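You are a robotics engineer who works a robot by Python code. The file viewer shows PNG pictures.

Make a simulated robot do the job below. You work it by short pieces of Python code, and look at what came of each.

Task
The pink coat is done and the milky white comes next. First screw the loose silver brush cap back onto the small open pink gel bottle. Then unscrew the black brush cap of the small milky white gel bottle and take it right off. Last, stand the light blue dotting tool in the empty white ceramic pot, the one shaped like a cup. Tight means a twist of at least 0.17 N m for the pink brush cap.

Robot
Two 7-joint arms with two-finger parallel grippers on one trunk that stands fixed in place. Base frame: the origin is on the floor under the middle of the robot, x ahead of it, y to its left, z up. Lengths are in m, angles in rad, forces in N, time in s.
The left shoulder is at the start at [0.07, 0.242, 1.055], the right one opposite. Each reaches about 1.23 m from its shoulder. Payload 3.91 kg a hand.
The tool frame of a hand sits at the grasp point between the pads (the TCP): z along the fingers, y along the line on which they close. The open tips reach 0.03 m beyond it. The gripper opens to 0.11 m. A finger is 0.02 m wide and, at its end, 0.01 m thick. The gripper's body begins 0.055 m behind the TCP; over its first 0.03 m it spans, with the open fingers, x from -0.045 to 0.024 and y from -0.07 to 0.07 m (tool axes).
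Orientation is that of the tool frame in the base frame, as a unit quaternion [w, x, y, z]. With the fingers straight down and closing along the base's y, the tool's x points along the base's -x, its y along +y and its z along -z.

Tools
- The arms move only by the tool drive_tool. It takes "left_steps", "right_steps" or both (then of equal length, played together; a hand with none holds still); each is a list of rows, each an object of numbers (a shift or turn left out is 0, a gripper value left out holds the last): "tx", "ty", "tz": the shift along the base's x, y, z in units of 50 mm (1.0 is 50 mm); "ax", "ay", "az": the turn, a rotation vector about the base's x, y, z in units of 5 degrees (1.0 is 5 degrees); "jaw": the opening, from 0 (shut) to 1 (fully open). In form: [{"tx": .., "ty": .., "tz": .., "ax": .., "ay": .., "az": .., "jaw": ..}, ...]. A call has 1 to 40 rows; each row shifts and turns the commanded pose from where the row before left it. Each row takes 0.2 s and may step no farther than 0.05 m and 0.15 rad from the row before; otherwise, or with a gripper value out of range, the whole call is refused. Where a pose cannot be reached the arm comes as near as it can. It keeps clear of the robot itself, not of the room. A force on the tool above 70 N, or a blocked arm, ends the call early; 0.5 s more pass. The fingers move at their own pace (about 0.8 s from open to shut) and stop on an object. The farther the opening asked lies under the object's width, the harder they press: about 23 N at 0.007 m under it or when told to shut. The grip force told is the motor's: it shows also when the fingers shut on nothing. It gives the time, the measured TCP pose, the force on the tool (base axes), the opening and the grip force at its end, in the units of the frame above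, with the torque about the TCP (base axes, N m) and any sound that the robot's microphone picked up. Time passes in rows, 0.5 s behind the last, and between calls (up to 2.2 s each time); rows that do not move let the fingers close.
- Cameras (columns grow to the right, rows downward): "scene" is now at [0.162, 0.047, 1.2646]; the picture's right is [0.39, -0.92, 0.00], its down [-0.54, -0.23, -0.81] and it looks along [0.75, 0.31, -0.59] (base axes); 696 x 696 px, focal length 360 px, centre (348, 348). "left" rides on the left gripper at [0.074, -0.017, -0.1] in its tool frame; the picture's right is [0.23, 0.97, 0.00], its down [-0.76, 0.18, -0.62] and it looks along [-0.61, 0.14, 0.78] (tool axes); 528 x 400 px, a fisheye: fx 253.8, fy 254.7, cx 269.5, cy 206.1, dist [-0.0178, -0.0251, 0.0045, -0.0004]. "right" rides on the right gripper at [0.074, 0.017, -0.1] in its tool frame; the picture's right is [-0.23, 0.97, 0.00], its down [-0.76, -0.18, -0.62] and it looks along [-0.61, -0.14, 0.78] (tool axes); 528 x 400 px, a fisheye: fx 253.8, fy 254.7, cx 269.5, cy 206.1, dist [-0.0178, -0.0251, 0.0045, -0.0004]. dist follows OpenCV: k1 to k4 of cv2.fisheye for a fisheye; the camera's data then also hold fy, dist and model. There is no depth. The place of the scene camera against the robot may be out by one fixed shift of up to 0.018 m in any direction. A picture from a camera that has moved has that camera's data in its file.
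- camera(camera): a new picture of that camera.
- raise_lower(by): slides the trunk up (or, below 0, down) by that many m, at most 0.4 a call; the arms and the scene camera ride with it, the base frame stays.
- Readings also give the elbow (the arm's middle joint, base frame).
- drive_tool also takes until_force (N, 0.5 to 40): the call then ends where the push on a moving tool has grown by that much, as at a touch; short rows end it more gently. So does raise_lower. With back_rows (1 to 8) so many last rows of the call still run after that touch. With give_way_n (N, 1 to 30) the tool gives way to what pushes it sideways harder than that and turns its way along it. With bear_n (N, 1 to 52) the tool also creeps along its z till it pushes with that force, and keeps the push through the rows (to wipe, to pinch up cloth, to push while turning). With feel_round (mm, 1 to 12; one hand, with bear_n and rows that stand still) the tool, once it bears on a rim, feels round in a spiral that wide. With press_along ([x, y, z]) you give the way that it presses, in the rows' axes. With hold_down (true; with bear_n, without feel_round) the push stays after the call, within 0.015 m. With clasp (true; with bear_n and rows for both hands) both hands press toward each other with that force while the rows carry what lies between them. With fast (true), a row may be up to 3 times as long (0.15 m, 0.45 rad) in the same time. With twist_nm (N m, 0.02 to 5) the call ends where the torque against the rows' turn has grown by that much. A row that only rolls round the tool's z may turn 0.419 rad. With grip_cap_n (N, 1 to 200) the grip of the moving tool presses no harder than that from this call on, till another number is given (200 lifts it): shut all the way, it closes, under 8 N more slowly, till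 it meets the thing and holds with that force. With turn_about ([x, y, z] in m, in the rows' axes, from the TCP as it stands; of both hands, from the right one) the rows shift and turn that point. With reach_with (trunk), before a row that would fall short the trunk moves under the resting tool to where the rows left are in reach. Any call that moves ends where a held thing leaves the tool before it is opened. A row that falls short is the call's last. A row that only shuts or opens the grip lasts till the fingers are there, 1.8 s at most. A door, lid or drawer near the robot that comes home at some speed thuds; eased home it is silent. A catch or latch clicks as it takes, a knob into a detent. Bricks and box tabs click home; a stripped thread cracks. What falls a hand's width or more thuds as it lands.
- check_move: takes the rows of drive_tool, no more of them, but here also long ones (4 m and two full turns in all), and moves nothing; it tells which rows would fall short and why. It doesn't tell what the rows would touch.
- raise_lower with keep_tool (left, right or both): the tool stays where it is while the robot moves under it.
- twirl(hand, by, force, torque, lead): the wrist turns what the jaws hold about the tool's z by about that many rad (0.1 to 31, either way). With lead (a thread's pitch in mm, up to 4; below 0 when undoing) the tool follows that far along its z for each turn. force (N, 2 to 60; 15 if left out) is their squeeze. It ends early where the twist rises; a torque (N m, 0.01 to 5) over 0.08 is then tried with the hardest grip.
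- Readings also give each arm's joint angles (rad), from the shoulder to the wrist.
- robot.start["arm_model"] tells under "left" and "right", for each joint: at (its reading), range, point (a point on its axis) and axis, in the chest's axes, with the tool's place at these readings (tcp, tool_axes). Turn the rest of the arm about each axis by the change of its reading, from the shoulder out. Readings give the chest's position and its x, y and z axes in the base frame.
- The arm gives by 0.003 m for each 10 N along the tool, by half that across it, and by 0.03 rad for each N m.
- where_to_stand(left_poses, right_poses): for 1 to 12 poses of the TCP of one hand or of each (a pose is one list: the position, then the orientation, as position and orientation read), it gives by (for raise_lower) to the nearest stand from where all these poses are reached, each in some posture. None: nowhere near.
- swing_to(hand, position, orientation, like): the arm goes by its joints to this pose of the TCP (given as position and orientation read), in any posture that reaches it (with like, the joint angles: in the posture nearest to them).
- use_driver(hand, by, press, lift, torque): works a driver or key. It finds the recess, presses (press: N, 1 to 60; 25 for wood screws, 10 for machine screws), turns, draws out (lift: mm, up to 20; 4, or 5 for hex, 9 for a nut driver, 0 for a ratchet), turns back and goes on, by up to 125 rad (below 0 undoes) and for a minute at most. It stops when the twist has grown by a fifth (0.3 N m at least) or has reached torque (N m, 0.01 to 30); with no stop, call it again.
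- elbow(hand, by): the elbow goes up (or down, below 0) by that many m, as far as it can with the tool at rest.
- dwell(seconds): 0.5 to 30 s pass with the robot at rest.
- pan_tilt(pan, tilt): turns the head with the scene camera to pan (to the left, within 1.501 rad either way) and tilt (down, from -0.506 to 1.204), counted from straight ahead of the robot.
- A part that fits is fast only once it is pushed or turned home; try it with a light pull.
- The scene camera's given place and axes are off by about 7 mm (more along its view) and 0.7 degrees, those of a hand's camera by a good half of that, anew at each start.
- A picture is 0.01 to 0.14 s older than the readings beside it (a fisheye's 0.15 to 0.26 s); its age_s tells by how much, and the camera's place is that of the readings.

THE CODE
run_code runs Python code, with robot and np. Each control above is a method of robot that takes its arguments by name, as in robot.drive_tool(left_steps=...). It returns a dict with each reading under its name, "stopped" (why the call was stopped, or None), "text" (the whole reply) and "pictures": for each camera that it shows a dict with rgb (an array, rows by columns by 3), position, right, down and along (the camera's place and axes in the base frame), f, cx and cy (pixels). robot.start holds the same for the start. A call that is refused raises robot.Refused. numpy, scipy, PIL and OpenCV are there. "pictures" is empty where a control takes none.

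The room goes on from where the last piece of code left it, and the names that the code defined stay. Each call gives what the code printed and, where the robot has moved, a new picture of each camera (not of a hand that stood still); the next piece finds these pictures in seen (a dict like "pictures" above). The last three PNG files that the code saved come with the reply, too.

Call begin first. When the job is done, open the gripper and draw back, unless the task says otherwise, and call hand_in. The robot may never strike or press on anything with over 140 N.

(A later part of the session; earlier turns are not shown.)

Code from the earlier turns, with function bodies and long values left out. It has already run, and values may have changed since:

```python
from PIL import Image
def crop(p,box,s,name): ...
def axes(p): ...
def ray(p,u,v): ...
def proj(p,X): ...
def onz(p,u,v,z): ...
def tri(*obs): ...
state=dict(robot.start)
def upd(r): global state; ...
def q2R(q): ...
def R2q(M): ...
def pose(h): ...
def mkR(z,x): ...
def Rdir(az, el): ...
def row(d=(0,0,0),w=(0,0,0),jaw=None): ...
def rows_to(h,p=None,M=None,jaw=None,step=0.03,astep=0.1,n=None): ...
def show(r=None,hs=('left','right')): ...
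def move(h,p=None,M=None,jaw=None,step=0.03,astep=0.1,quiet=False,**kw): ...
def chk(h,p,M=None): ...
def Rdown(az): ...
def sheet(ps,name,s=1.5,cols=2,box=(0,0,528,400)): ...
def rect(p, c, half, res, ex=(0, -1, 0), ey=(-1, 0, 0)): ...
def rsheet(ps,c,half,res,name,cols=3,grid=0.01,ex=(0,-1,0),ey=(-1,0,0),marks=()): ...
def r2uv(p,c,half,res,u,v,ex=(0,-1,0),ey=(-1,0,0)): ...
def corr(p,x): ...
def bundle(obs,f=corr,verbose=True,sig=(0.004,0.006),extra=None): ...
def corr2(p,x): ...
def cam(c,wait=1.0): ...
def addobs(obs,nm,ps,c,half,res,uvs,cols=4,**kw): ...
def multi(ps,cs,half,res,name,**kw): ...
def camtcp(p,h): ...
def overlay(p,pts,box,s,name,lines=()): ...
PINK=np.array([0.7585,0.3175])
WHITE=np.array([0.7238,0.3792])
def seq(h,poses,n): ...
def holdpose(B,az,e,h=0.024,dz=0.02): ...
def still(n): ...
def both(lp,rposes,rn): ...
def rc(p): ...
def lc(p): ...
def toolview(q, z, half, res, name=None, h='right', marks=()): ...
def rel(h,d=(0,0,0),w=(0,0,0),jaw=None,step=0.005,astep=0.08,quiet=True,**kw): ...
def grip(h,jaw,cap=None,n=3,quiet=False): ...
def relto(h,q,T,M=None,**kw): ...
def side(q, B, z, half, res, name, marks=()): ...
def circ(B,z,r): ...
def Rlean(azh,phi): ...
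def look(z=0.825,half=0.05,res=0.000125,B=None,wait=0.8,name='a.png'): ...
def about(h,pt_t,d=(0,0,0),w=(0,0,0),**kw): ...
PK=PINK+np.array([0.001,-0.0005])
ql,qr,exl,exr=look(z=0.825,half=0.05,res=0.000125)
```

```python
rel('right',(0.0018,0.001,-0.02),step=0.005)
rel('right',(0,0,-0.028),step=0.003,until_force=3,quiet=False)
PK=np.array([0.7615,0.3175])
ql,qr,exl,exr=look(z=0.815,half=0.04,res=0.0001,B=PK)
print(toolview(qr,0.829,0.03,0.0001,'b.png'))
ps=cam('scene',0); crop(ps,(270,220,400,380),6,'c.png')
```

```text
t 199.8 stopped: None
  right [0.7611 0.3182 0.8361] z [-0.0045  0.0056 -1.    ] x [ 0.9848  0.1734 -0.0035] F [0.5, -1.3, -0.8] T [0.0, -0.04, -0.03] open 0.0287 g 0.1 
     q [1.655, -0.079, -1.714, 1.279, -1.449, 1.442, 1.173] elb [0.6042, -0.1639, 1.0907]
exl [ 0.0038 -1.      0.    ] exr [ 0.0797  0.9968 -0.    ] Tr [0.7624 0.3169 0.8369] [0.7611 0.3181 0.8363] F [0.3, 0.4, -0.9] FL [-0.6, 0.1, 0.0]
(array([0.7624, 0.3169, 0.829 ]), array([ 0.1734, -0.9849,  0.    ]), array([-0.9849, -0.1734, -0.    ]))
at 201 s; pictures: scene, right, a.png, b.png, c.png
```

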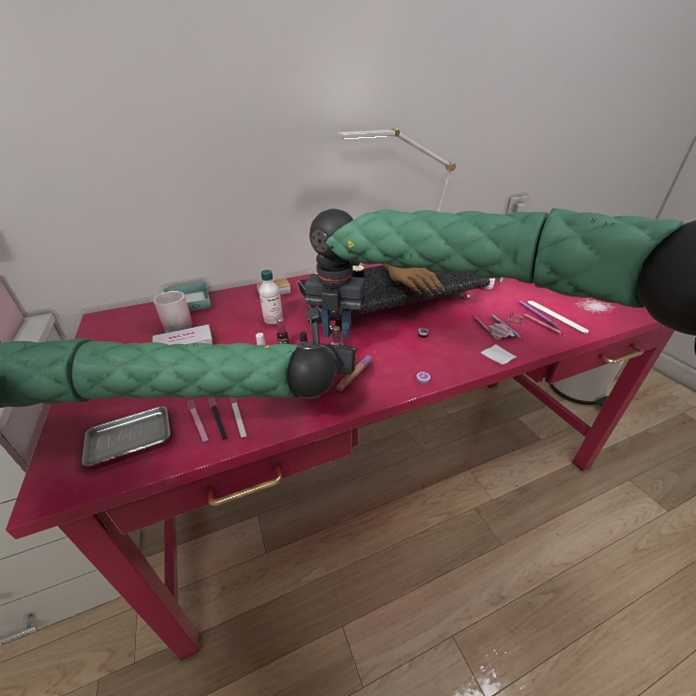

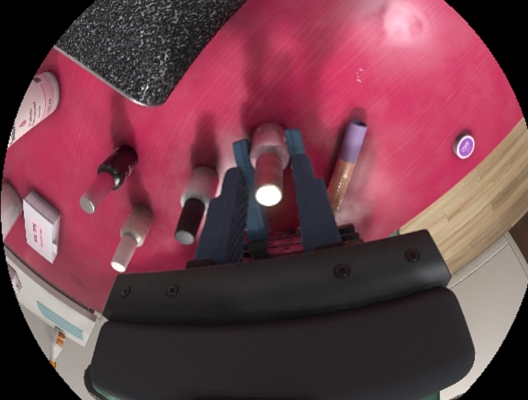

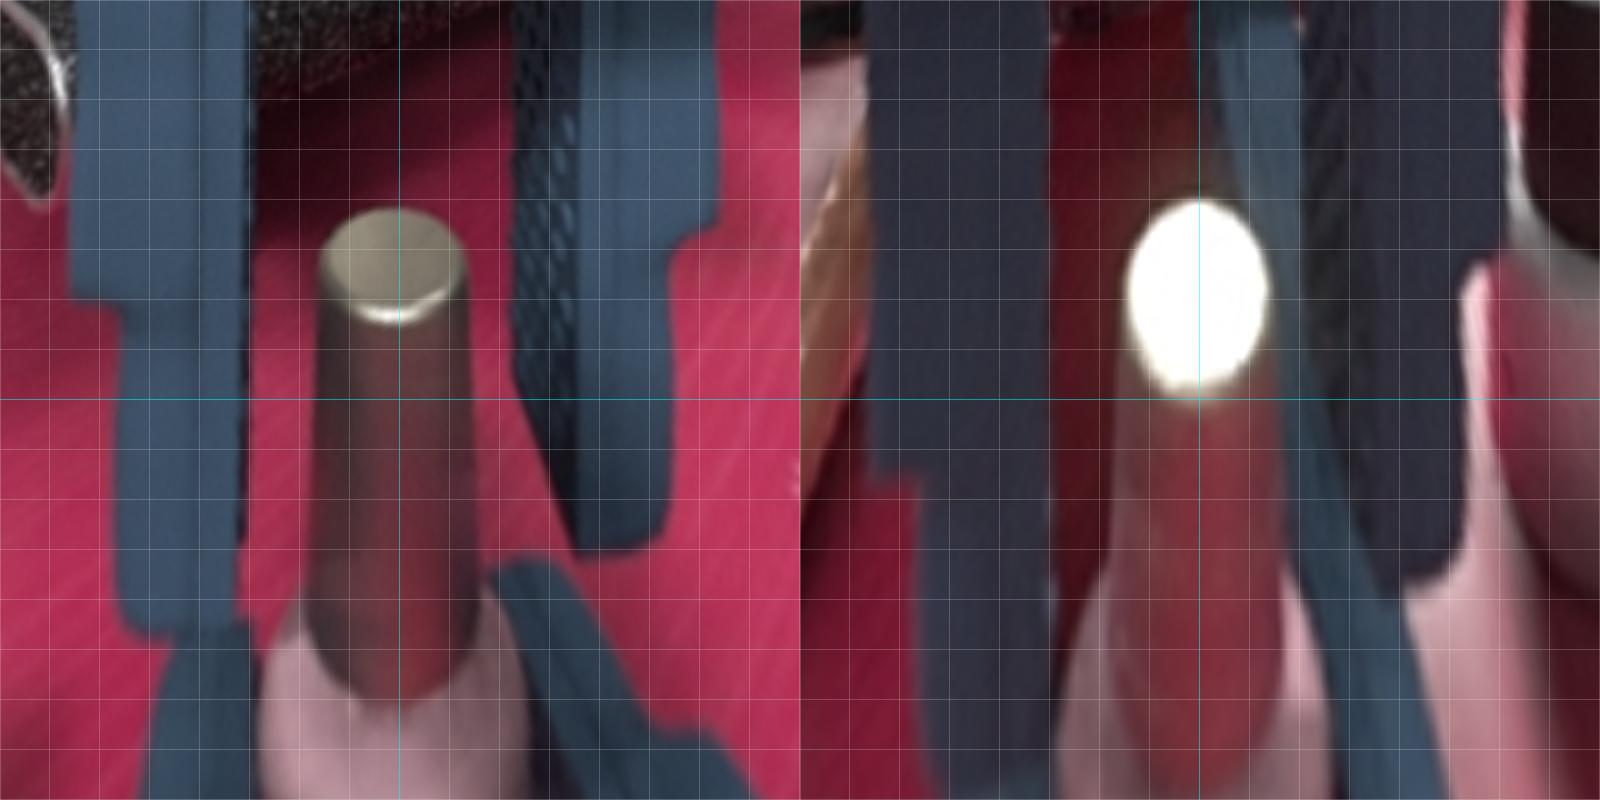

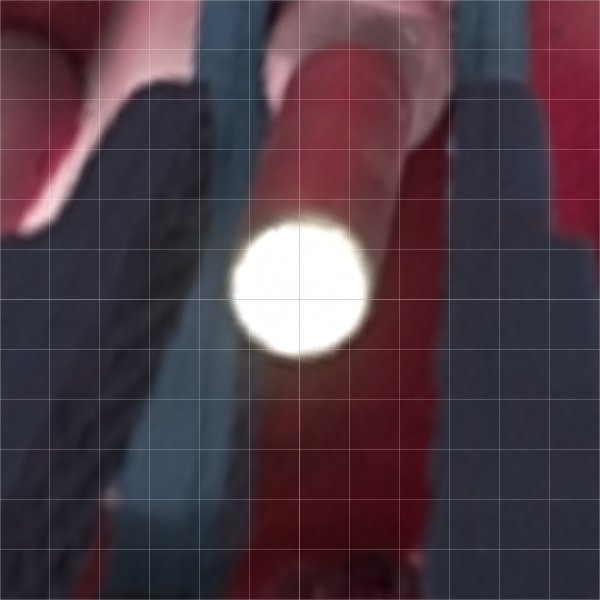

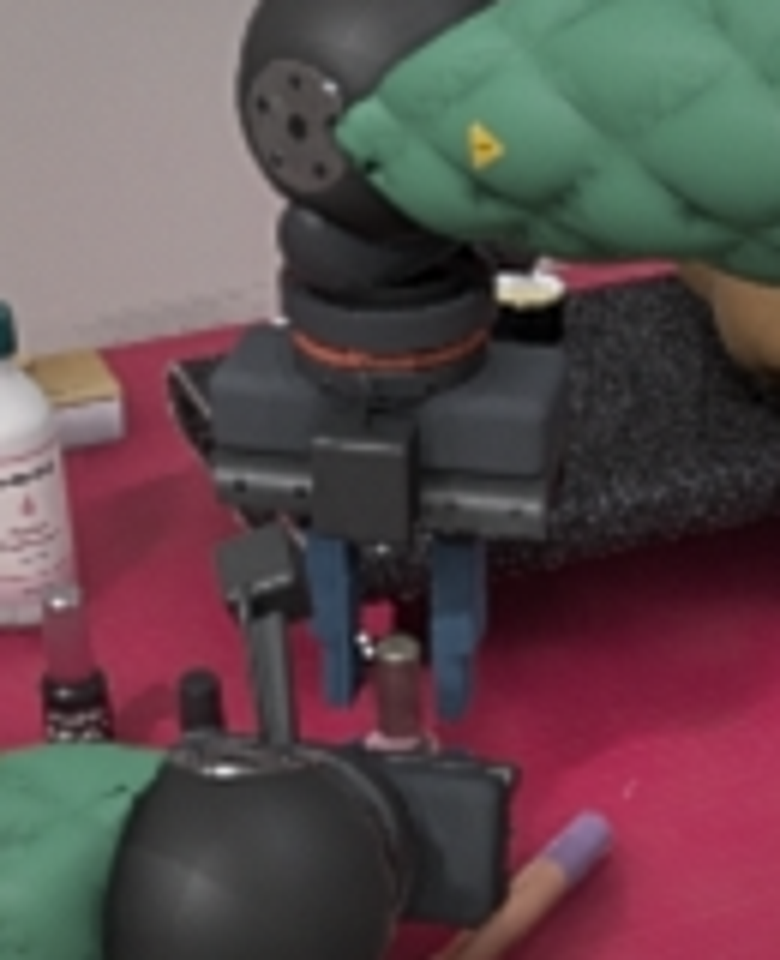

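```python
rel('right',(0.0006,0,0))
rel('right',w=(0,0,np.radians(90)),astep=0.06,until_force=3,quiet=False)
ql,qr,exl,exr=look(z=0.815,half=0.04,res=0.0001,B=PK)
print(toolview(qr,0.829,0.03,0.0001,'b.png'))
ps=cam('scene',0); crop(ps,(270,220,400,380),5,'c.png')
```

```text
t 206.7 stopped: None
  right [0.7608 0.3181 0.8374] z [-0.0023 -0.0059 -1.    ] x [-0.1705  0.9853 -0.0054] F [-0.2, 0.2, 0.0] T [0.01, 0.04, -0.02] open 0.0287 g 0.1 
     q [1.625, -0.082, -1.674, 1.269, -1.492, 1.487, -0.396] elb [0.6037, -0.1609, 1.0768]
exl [ 0.0038 -1.      0.    ] exr [-0.995   0.0999  0.    ] Tr [0.764  0.3197 0.8389] [0.7607 0.3183 0.8376] F [-0.1, 0.3, -0.1] FL [0.1, -0.9, -0.3]
(array([0.764 , 0.3196, 0.829 ]), array([ 0.9854,  0.1705, -0.    ]), array([ 0.1705, -0.9854, -0.    ]))
at 208 s; pictures: scene, right, a.png, b.png, c.png
```

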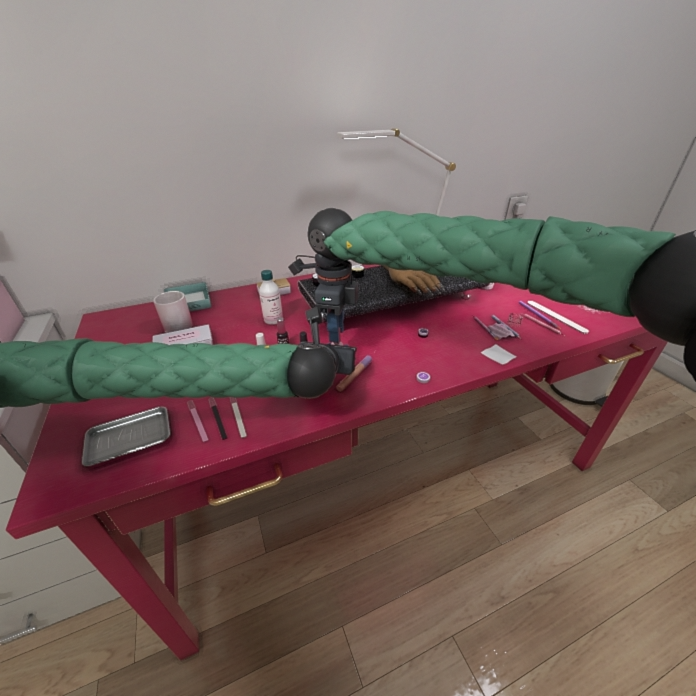

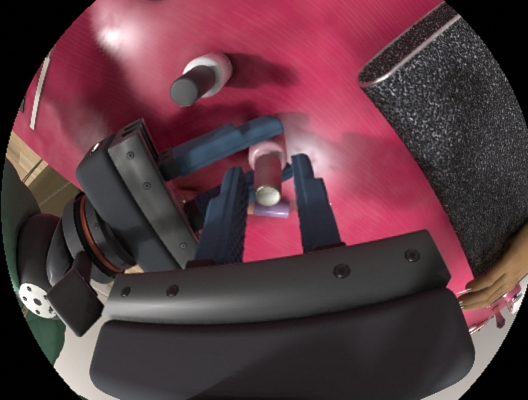

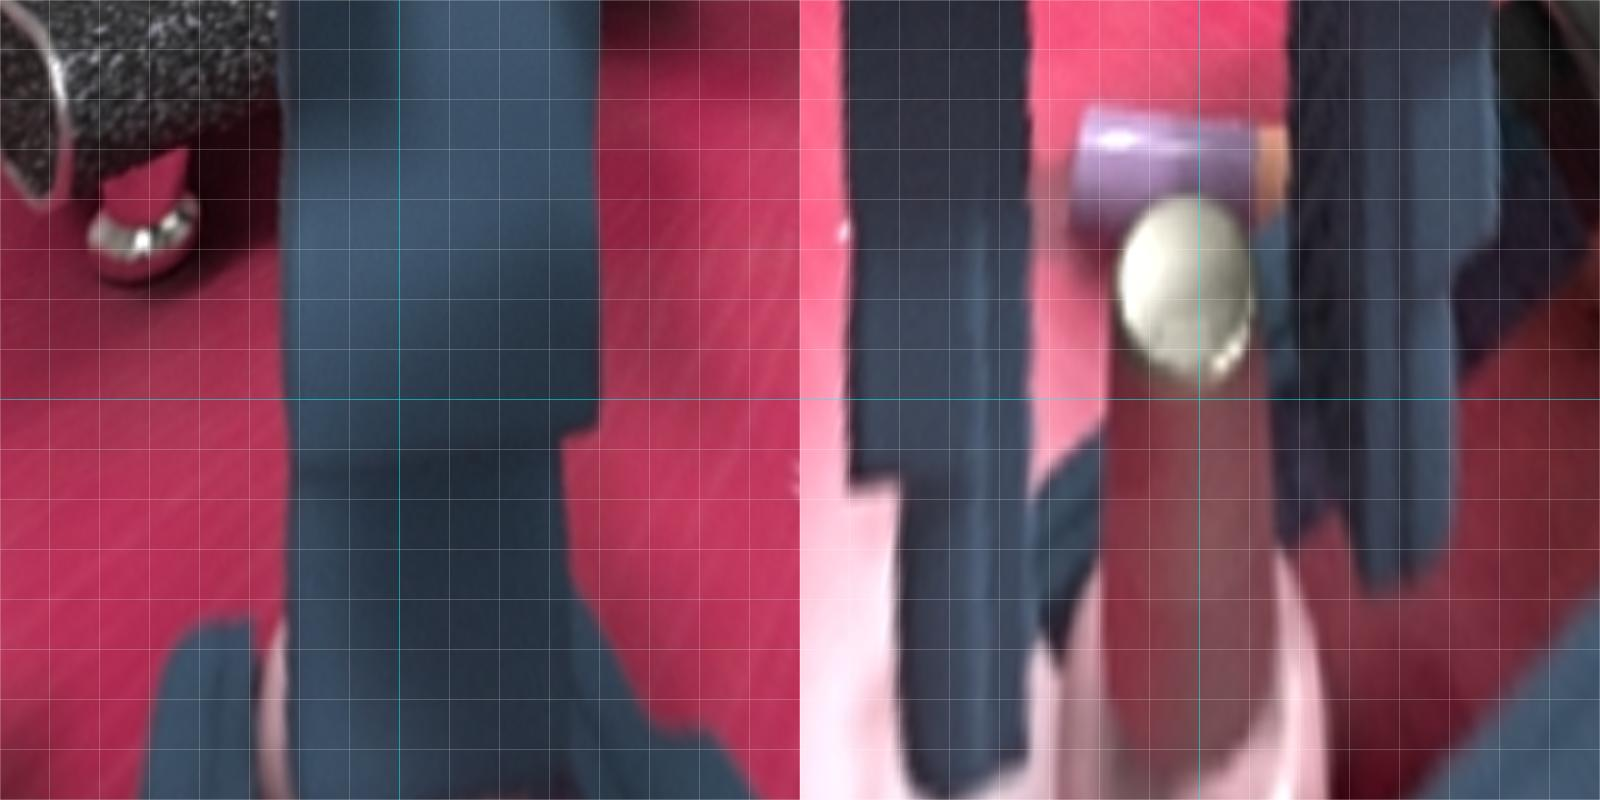

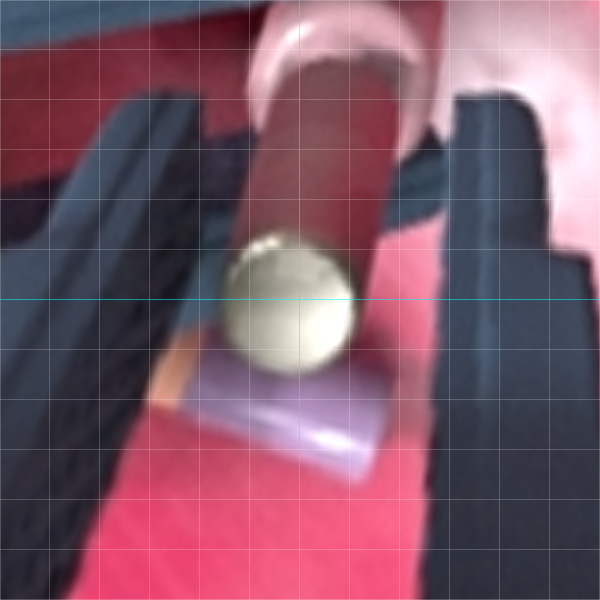

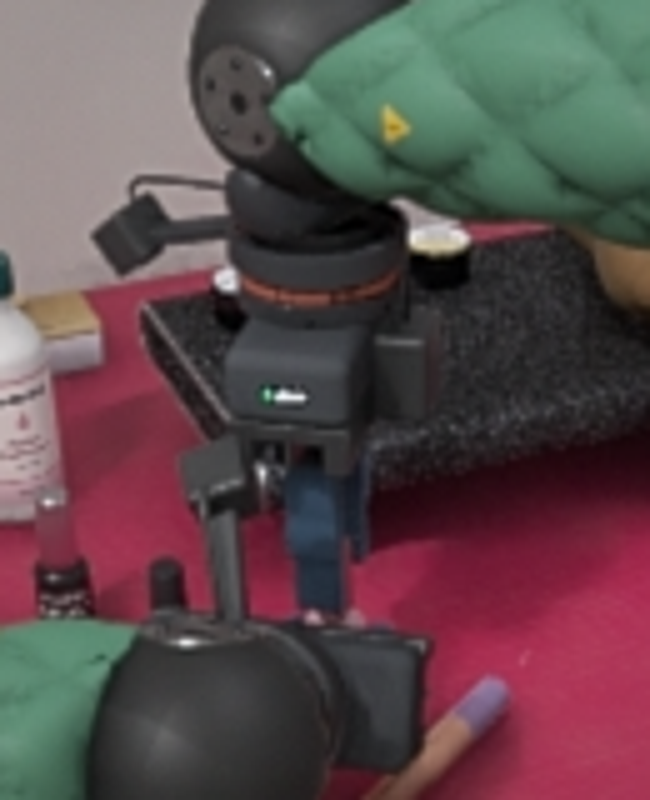

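```python
rel('right',(-0.0007,-0.0002,-0.001))
grip('right',0.0,cap=14,n=4)
z0=state['right_position'][2]
def brief(tag=''):
    M=pose('right')[1]
    print(tag,'az %.0f'%np.degrees(np.arctan2(M[1,0],M[0,0])),'p',state['right_position'],'F',state['right_force'],'T',state['right_torque'],'o',state['right_opening'],'g',state['right_grasp_force'],'| L F',state['left_force'],'T',state['left_torque'],'o',state['left_opening'],'|',state['stopped'])
brief('start')
for k in range(2):
    r=upd(robot.drive_tool(right_steps=[row(w=(0,0,-np.radians(5)))]*16,bear_n=3,twist_nm=0.1)); brief(k)
    if r['stopped']: break
print(r['text'])
ql,qr,exl,exr=look(z=0.81,half=0.04,res=0.0001,B=PK)
```

```text
right opening 0.0168 grip 11.6 F [-0.4, -0.7, -0.1] T [-0.01, 0.01, 0.02] None
start az 100 p [0.7615, 0.3186, 0.8356] F [-0.4, -0.7, -0.1] T [-0.01, 0.01, 0.02] o 0.0168 g 11.6 | L F [0.7, -0.5, -0.2] T [0.01, 0.03, 0.0] o 0.0262 | None
0 az 20 p [0.762, 0.3183, 0.8345] F [0.3, -1.7, 2.0] T [-0.08, 0.02, 0.03] o 0.0167 g 12.1 | L F [-0.4, 0.9, -0.7] T [-0.02, 0.06, -0.02] o 0.0262 | None
1 az -60 p [0.7615, 0.3194, 0.835] F [-0.5, -3.6, 5.0] T [-0.07, 0.0, -0.02] o 0.0165 g 13.5 | L F [1.5, 2.5, -1.2] T [-0.12, -0.04, 0.03] o 0.0262 | None
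time: 216.8
left_position: [0.744, 0.316, 0.7828]
left_orientation: [-0.047, 0.84, 0.078, 0.534]
left_force: [1.5, 2.5, -1.2]
left_torque: [-0.12, -0.04, 0.03]
left_opening: 0.0262
left_grasp_force: 21.6
left_joint angles: [1.054, 1.103, -1.377, 2.218, 0.082, -1.283, -1.618]
left_elbow: [0.3144, 0.7092, 0.9202]
right_position: [0.7615, 0.3194, 0.835]
right_orientation: [0.002, 0.865, -0.503, 0.0]
right_force: [-0.5, -3.6, 5.0]
right_torque: [-0.07, 0.0, -0.02]
right_opening: 0.0165
right_grasp_force: 13.5
right_joint angles: [1.672, -0.087, -1.745, 1.274, -1.426, 1.424, 2.395]
right_elbow: [0.6013, -0.1588, 1.0997]
right joints allow a turn about the tool's z of: [0.873, -5.236]
trunk travel left (down, up): [-0.496, 0.444]
chest position: [0.0108, 0.0042, 1.0488]
chest axes: [[1.0, 0.0001, -0.0093], [-0.0001, 1.0, -0.0046], [0.0093, 0.0046, 0.9999]]
head pan, tilt: [0.398, 0.618]
exl [-0.0028 -1.      0.    ] exr [ 0.9554  0.2952 -0.    ] Tr [0.7628 0.3186 0.8334] [0.7615 0.3194 0.835 ] F [-1.1, -2.0, 5.3] FL [1.1, 3.0, -1.3]
at 218 s; pictures: scene, right, a.png
```

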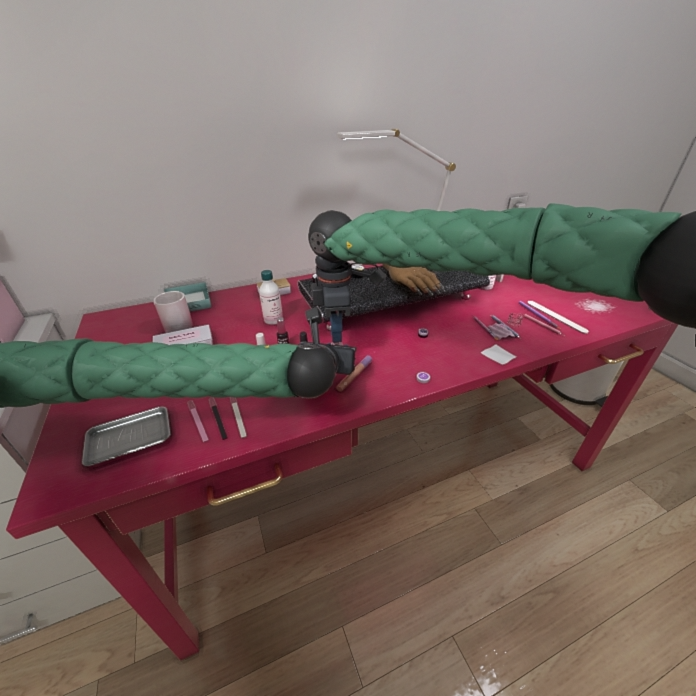

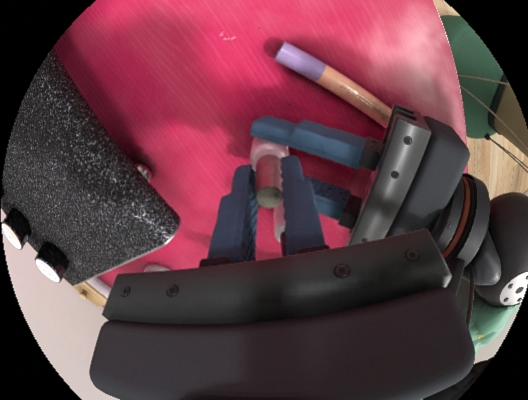

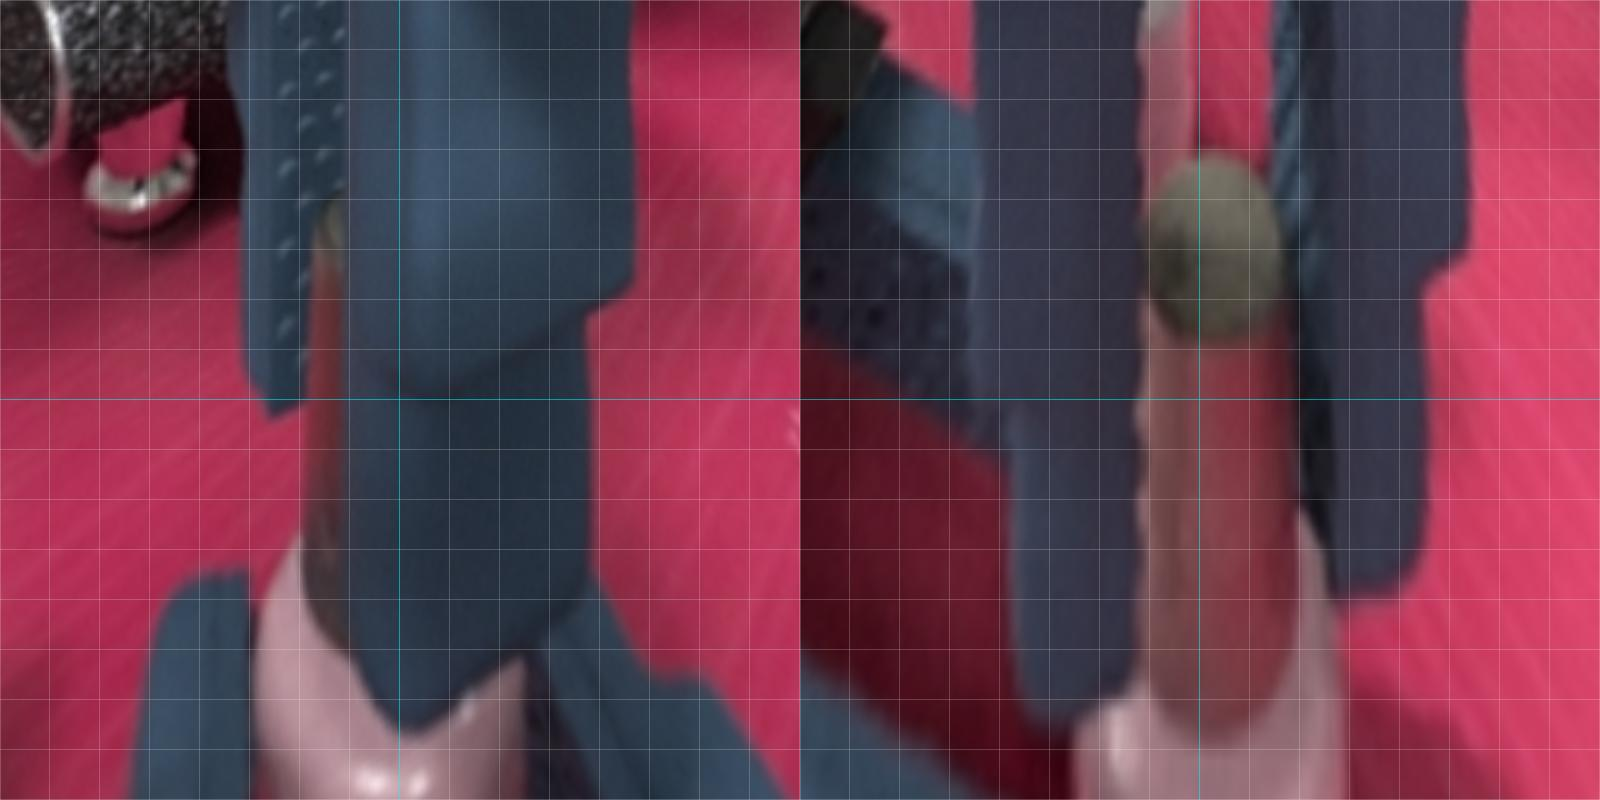

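```python
def yaw(): M=pose('right')[1]; return np.degrees(np.arctan2(M[1,0],M[0,0]))
shots=[]
def windback(to,zT=0.835,via=10,B=None,zz=0.81):
    grip('right',0.245,n=2,quiet=True)
    rel('right',(0,0,zT-state['right_position'][2]),w=(0,0,np.radians(via-yaw())),astep=0.15)
    q=lc(cam('left',0.3)); side(q,PK if B is None else B,zz,0.03,0.00015,'t1.jpg'); shots.append(np.array(Image.open('t1.jpg')))
    rel('right',w=(0,0,np.radians(to-yaw())),astep=0.15)
def stroke(deg,cap,tw,bear=3,da=5,seg=16):
    grip('right',0.0,cap=cap,n=4,quiet=True); brief('grip')
    n=int(round(abs(deg)/da))
    for i in range(0,n,seg):
        kw=dict(bear_n=bear) if bear else {}
        r=upd(robot.drive_tool(right_steps=[row(w=(0,0,np.sign(deg)*np.radians(da)))]*min(seg,n-i),twist_nm=tw,**kw)); brief(i)
        if r['stopped']: return True
    return False
for k in range(2):
    windback(100)
    if stroke(-160,14,0.1): break
Image.fromarray(np.hstack(shots)).save('a.png')
```

```text
Traceback (most recent call last):
  File "code43", line 18, in <module>
    windback(100)
    ~~~~~~~~^^^^^
  File "code43", line 7, in windback
    q=lc(cam('left',0.3)); side(q,PK if B is None else B,zz,0.03,0.00015,'t1.jpg'); shots.append(np.array(Image.open('t1.jpg')))
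         ~~~^^^^^^^^^^^^
  File "code9", line 3, in cam
    if wait: upd(robot.dwell(seconds=wait))
                 ~~~~~~~~~~~^^^^^^^^^^^^^^
Refused: 0.3 is not a number from 0.5 to 30
at 221 s; pictures: scene, right
```

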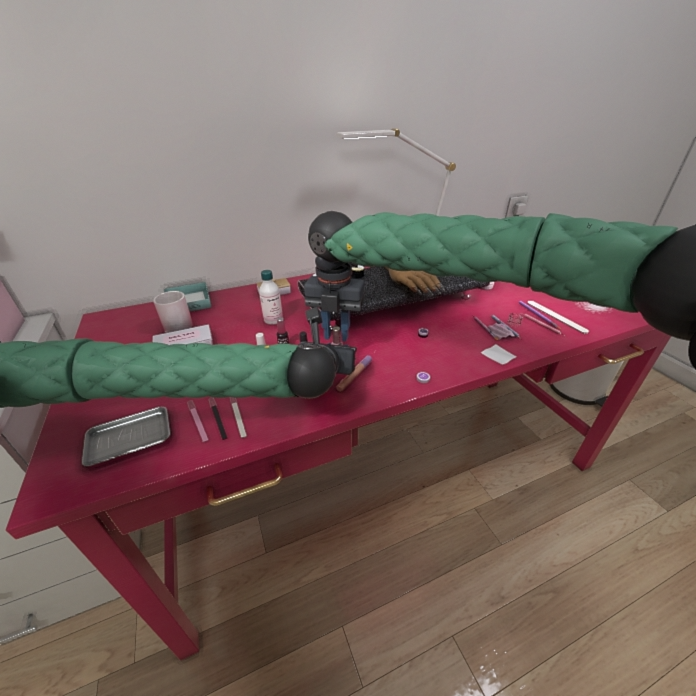

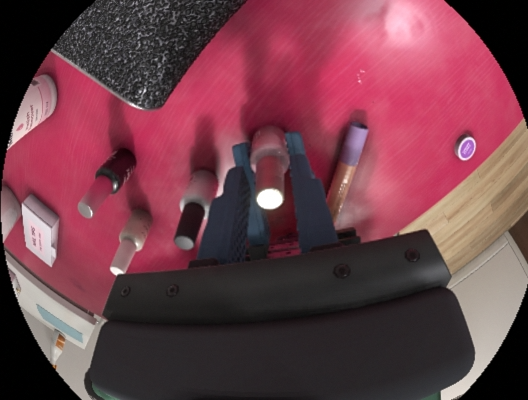

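```python
def windback(to,zT=0.835,via=10,B=None,zz=0.81):
    grip('right',0.245,n=2,quiet=True)
    rel('right',(0,0,zT-state['right_position'][2]),w=(0,0,np.radians(via-yaw())),astep=0.14)
    q=lc(cam('left',0.5)); side(q,PK if B is None else B,zz,0.03,0.00012,'t1.jpg'); shots.append(np.array(Image.open('t1.jpg')))
    rel('right',w=(0,0,np.radians(to-yaw())),astep=0.14)
for k in range(2):
    windback(100)
    if stroke(-160,14,0.1): break
Image.fromarray(np.hstack(shots)).save('a.png')
```

```text
grip az 100 p [0.7605, 0.3175, 0.8353] F [0.0, 1.2, 0.6] T [0.02, 0.06, -0.02] o 0.0168 g 13.0 | L F [1.2, -1.6, -0.5] T [-0.01, -0.04, -0.02] o 0.0262 | None
0 az 20 p [0.7612, 0.317, 0.8346] F [1.5, 0.1, 2.1] T [-0.05, -0.02, 0.01] o 0.0168 g 12.0 | L F [-0.9, 0.3, -0.5] T [0.0, -0.07, 0.04] o 0.0262 | None
16 az -60 p [0.7609, 0.3185, 0.8335] F [-1.6, -0.1, -1.1] T [0.01, 0.06, 0.01] o 0.0168 g 12.9 | L F [1.4, -0.8, -1.2] T [-0.01, 0.03, -0.01] o 0.0262 | None
grip az 100 p [0.7622, 0.3184, 0.8364] F [-0.5, -1.7, 2.8] T [-0.01, 0.0, -0.01] o 0.0163 g 12.6 | L F [-0.1, 0.4, -1.4] T [-0.02, -0.02, 0.0] o 0.0262 | None
0 az 20 p [0.7602, 0.3176, 0.837] F [-1.7, 0.1, 2.9] T [0.03, 0.05, 0.03] o 0.0163 g 12.5 | L F [1.3, 1.2, -1.5] T [0.02, 0.01, -0.04] o 0.0262 | None
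16 az -60 p [0.7598, 0.3181, 0.8351] F [1.1, 2.6, 3.2] T [0.03, 0.01, 0.01] o 0.0163 g 12.9 | L F [-0.1, -2.0, -2.5] T [0.12, -0.08, -0.07] o 0.0262 | None
at 250 s; pictures: scene, right, a.png
```

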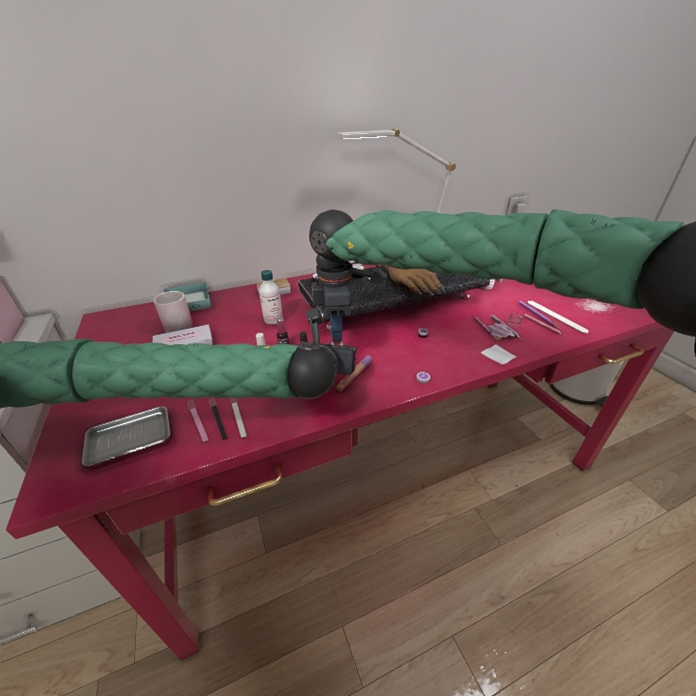

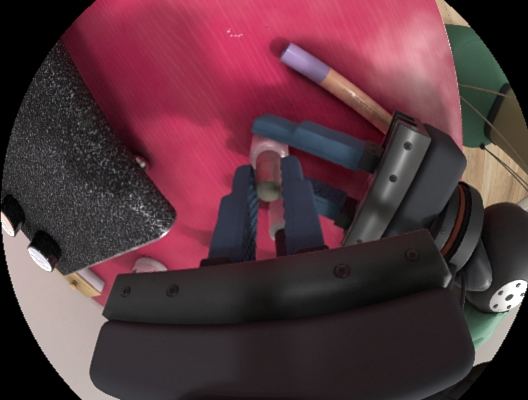

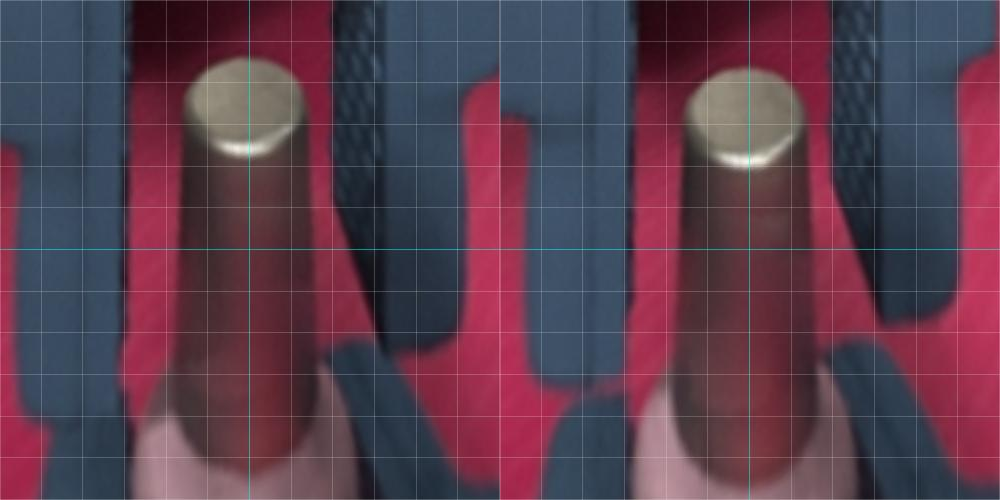

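```python
shots=[]
for k in range(2):
    windback(100,zT=0.833)
    if stroke(-160,200,0.1,da=4,seg=20): break
Image.fromarray(np.hstack(shots)).save('a.png')
r=upd(robot.dwell(seconds=1.0)); brief('dwell')
```

```text
grip az 101 p [0.76, 0.3186, 0.8321] F [1.6, -0.1, 0.5] T [-0.02, -0.03, -0.01] o 0.0157 g 23.1 | L F [-1.3, 0.7, -1.8] T [0.02, -0.02, -0.03] o 0.0261 | None
0 az 42 p [0.7603, 0.3184, 0.8316] F [0.2, 2.4, -0.4] T [0.06, -0.01, -0.06] o 0.0156 g 23.2 | L F [-1.3, -2.7, -0.4] T [0.09, -0.01, 0.0] o 0.0261 | stopped in row 16 (right hand): the torque grew by the amount asked; the commanded pose is now the measured one
dwell az 42 p [0.7599, 0.3183, 0.8318] F [1.4, 2.8, 0.2] T [0.1, 0.0, -0.06] o 0.0156 g 23.5 | L F [-1.6, -1.9, 0.4] T [-0.03, 0.02, 0.01] o 0.0261 | None
at 262 s; pictures: scene, right, a.png
```

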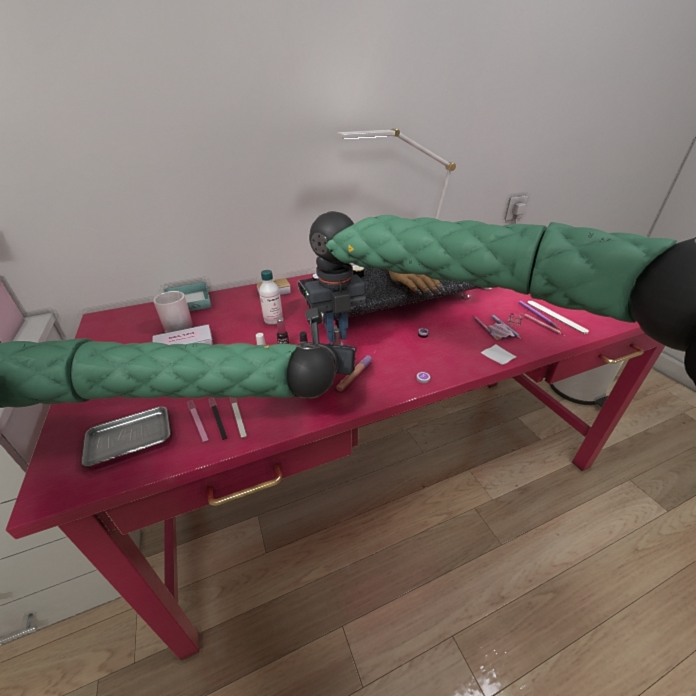

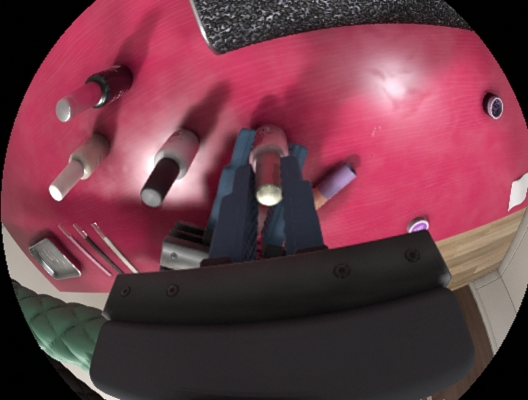

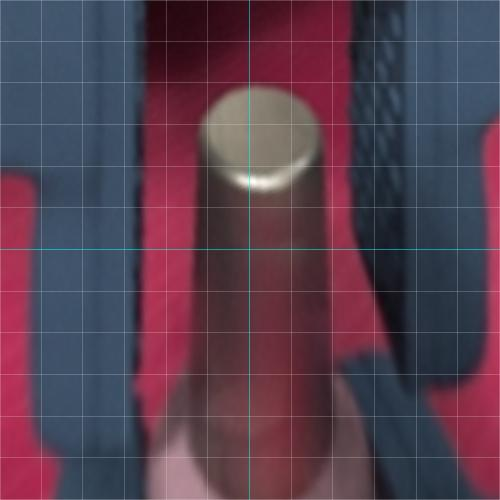

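```python
def meas(n=4):
    a=[]
    for _ in range(n):
        r=upd(robot.dwell(seconds=0.5)); a.append(np.r_[r['right_force'],r['right_torque'],r['left_force'],r['left_torque']])
    a=np.mean(a,0); 
    rl=pose('left')[0]-np.r_[PK,0.78]
    tl=a[11]+np.cross(rl,a[6:9])[2]
    print('az %.1f'%yaw(),'F',a[:3].round(1),'T',a[3:6].round(3),'| L F',a[6:9].round(1),'Tz about bottle %.3f'%tl,'o',state['right_opening'],state['left_opening'],[l for l in r['text'].split('\n') if 'sound' in l or 'hear' in l])
    return a[5],tl
meas()
A=[cam('left',0)]
for k in range(8):
    r=upd(robot.drive_tool(right_steps=[row(w=(0,0,-np.radians(0.75)))]*2))
    tz,tl=meas(3)
    if abs(tz)>0.19 or r['stopped']: break
A.append(cam('left',0))
sheet(A,'a.png',s=4,cols=2,box=(205,90,335,240))
```

```text
az 42.3 F [ 0.6  2.3 -0.3] T [ 0.085 -0.022 -0.062] | L F [-0.2 -2.8  0.1] Tz about bottle 0.051 o 0.0156 0.0261 []
az 41.3 F [1.  2.6 0.7] T [ 0.053 -0.003  0.17 ] | L F [-1.1 -2.2 -0.3] Tz about bottle -0.169 o 0.0156 0.0261 []
az 39.9 F [ 0.8  1.  -0.8] T [ 0.01  -0.023  0.16 ] | L F [ 0.6 -0.8  0.2] Tz about bottle -0.185 o 0.0156 0.0261 []
az 38.5 F [ 0.1 -0.7  0. ] T [-0.023 -0.023  0.197] | L F [-0.2  0.6  0.2] Tz about bottle -0.180 o 0.0156 0.0261 []
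at 271 s; pictures: scene, right, a.png
```

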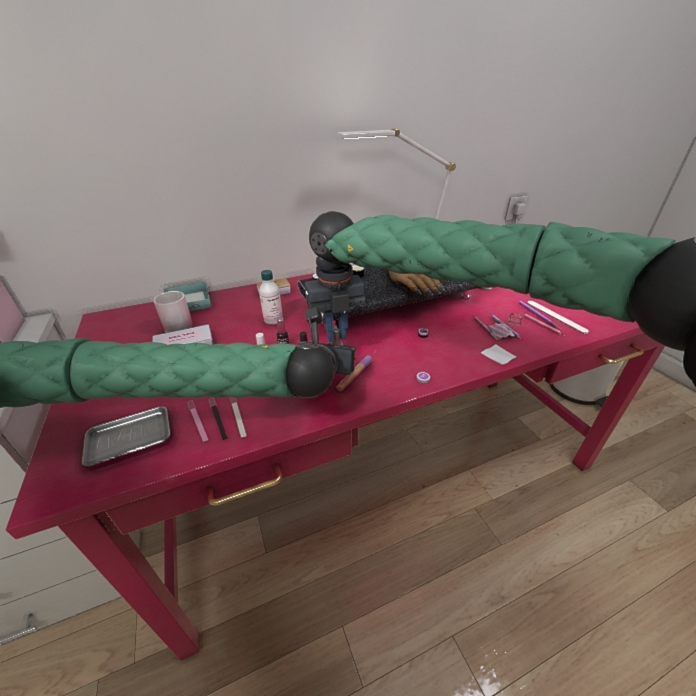

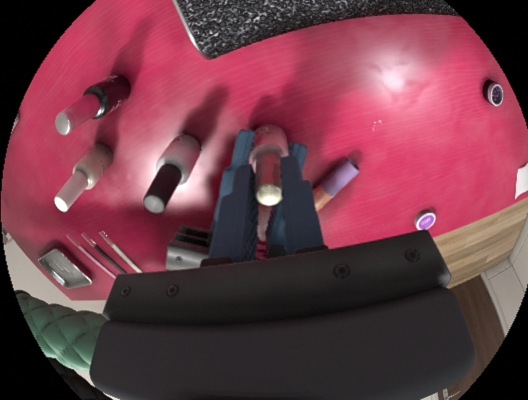

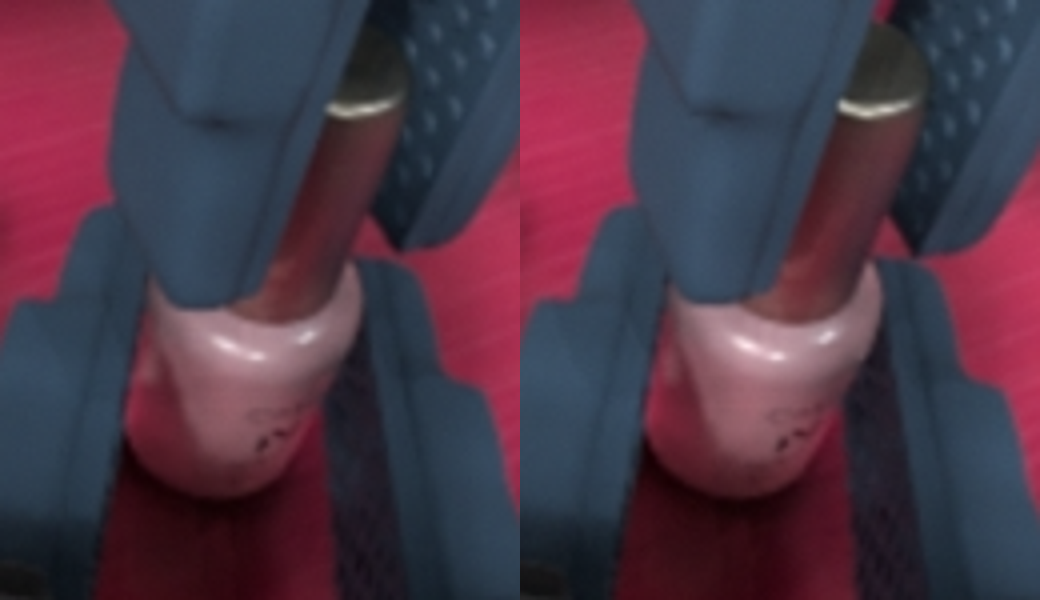

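```python
for k in range(8):
    r=upd(robot.drive_tool(right_steps=[row(w=(0,0,-np.radians(1.0)))]*2))
    snd=[l for l in r['text'].split('\n') if 'sound' in l or 'hear' in l or 'crack' in l]
    if snd: print(snd); break
    tz,tl=meas(4)
    if (tz-tl)/2>0.225 or r['stopped']: break
A.append(cam('left',0))
sheet(A,'a.png',s=4,cols=3,box=(205,90,335,240))
```

```text
az 36.6 F [ 1.3 -0.5  0.2] T [-0.    -0.042  0.228] | L F [-1.1  0.6 -0.3] Tz about bottle -0.216 o 0.0156 0.0261 []
az 34.6 F [-1.   0.9  0. ] T [0.03  0.035 0.24 ] | L F [ 0.6 -0.6  0.2] Tz about bottle -0.232 o 0.0157 0.0261 []
at 276 s; pictures: scene, right, a.png
```

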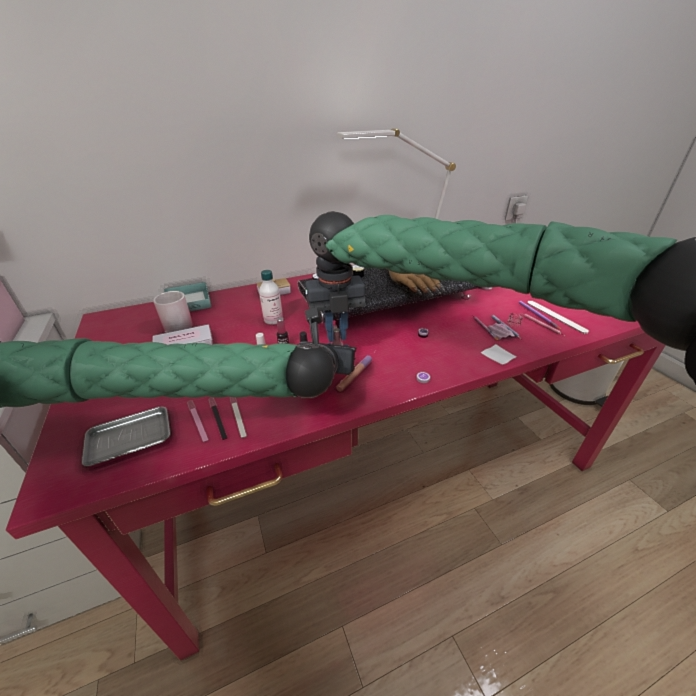

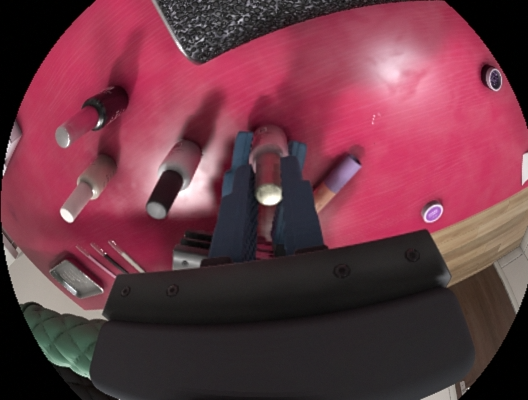

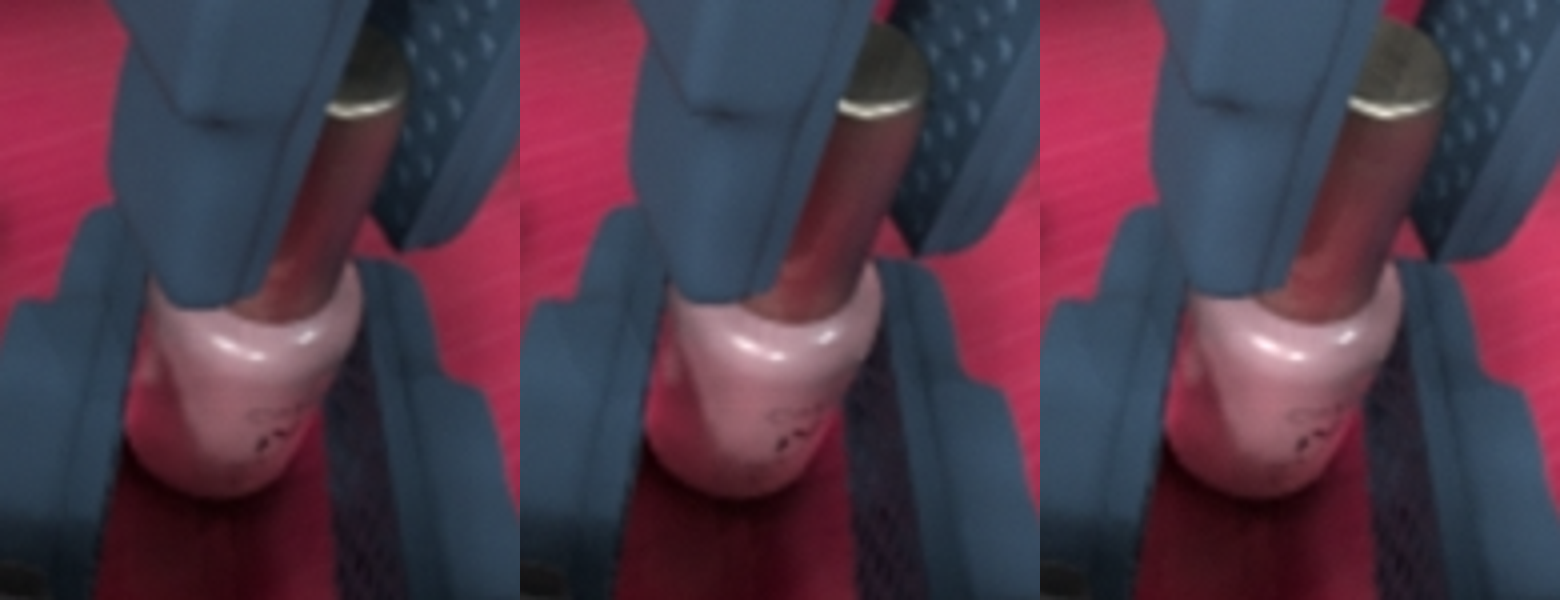

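```python
grip('right',0.27,n=3)
rel('right',(0,0,0.05),step=0.01)
rel('right',(0.05,-0.07,0.07),step=0.02)
q=lc(cam('left',0.5)); side(q,PK,0.80,0.04,0.0001,'a.png')
grip('left',0.28,n=3); grip('left',0.42,n=2)
Ml=pose('left')[1]
rel('left',-Ml[:,2]*0.05+[0,0,0.005],step=0.008)
rel('left',(-0.015,0,0.04),step=0.01,quiet=False)
q=lc(cam('left',0.6)); side(q,WHITE,0.79,0.05,0.000125,'b.png')
```

```text
right opening 0.0301 grip 0.1 F [0.6, 0.5, 0.3] T [0.0, -0.03, -0.02] None
left opening 0.0309 grip 0.1 F [1.0, 0.8, -0.9] T [0.03, -0.01, -0.01] None
left opening 0.046 grip 0.0 F [-0.4, -0.5, 0.6] T [-0.02, 0.02, 0.01] None
t 285.7 stopped: None
  left [0.6845 0.307  0.8498] z [ 0.8897  0.1606 -0.4273] x [0.4194 0.0822 0.9041] F [-0.1, 0.6, 0.4] T [0.0, 0.0, 0.0] open 0.046 g 0.1 
     q [1.094, 1.168, -1.323, 2.391, 0.176, -1.396, -1.651] elb [0.29, 0.7226, 0.9432]
at 286 s; pictures: scene, right, left, a.png, b.png
```

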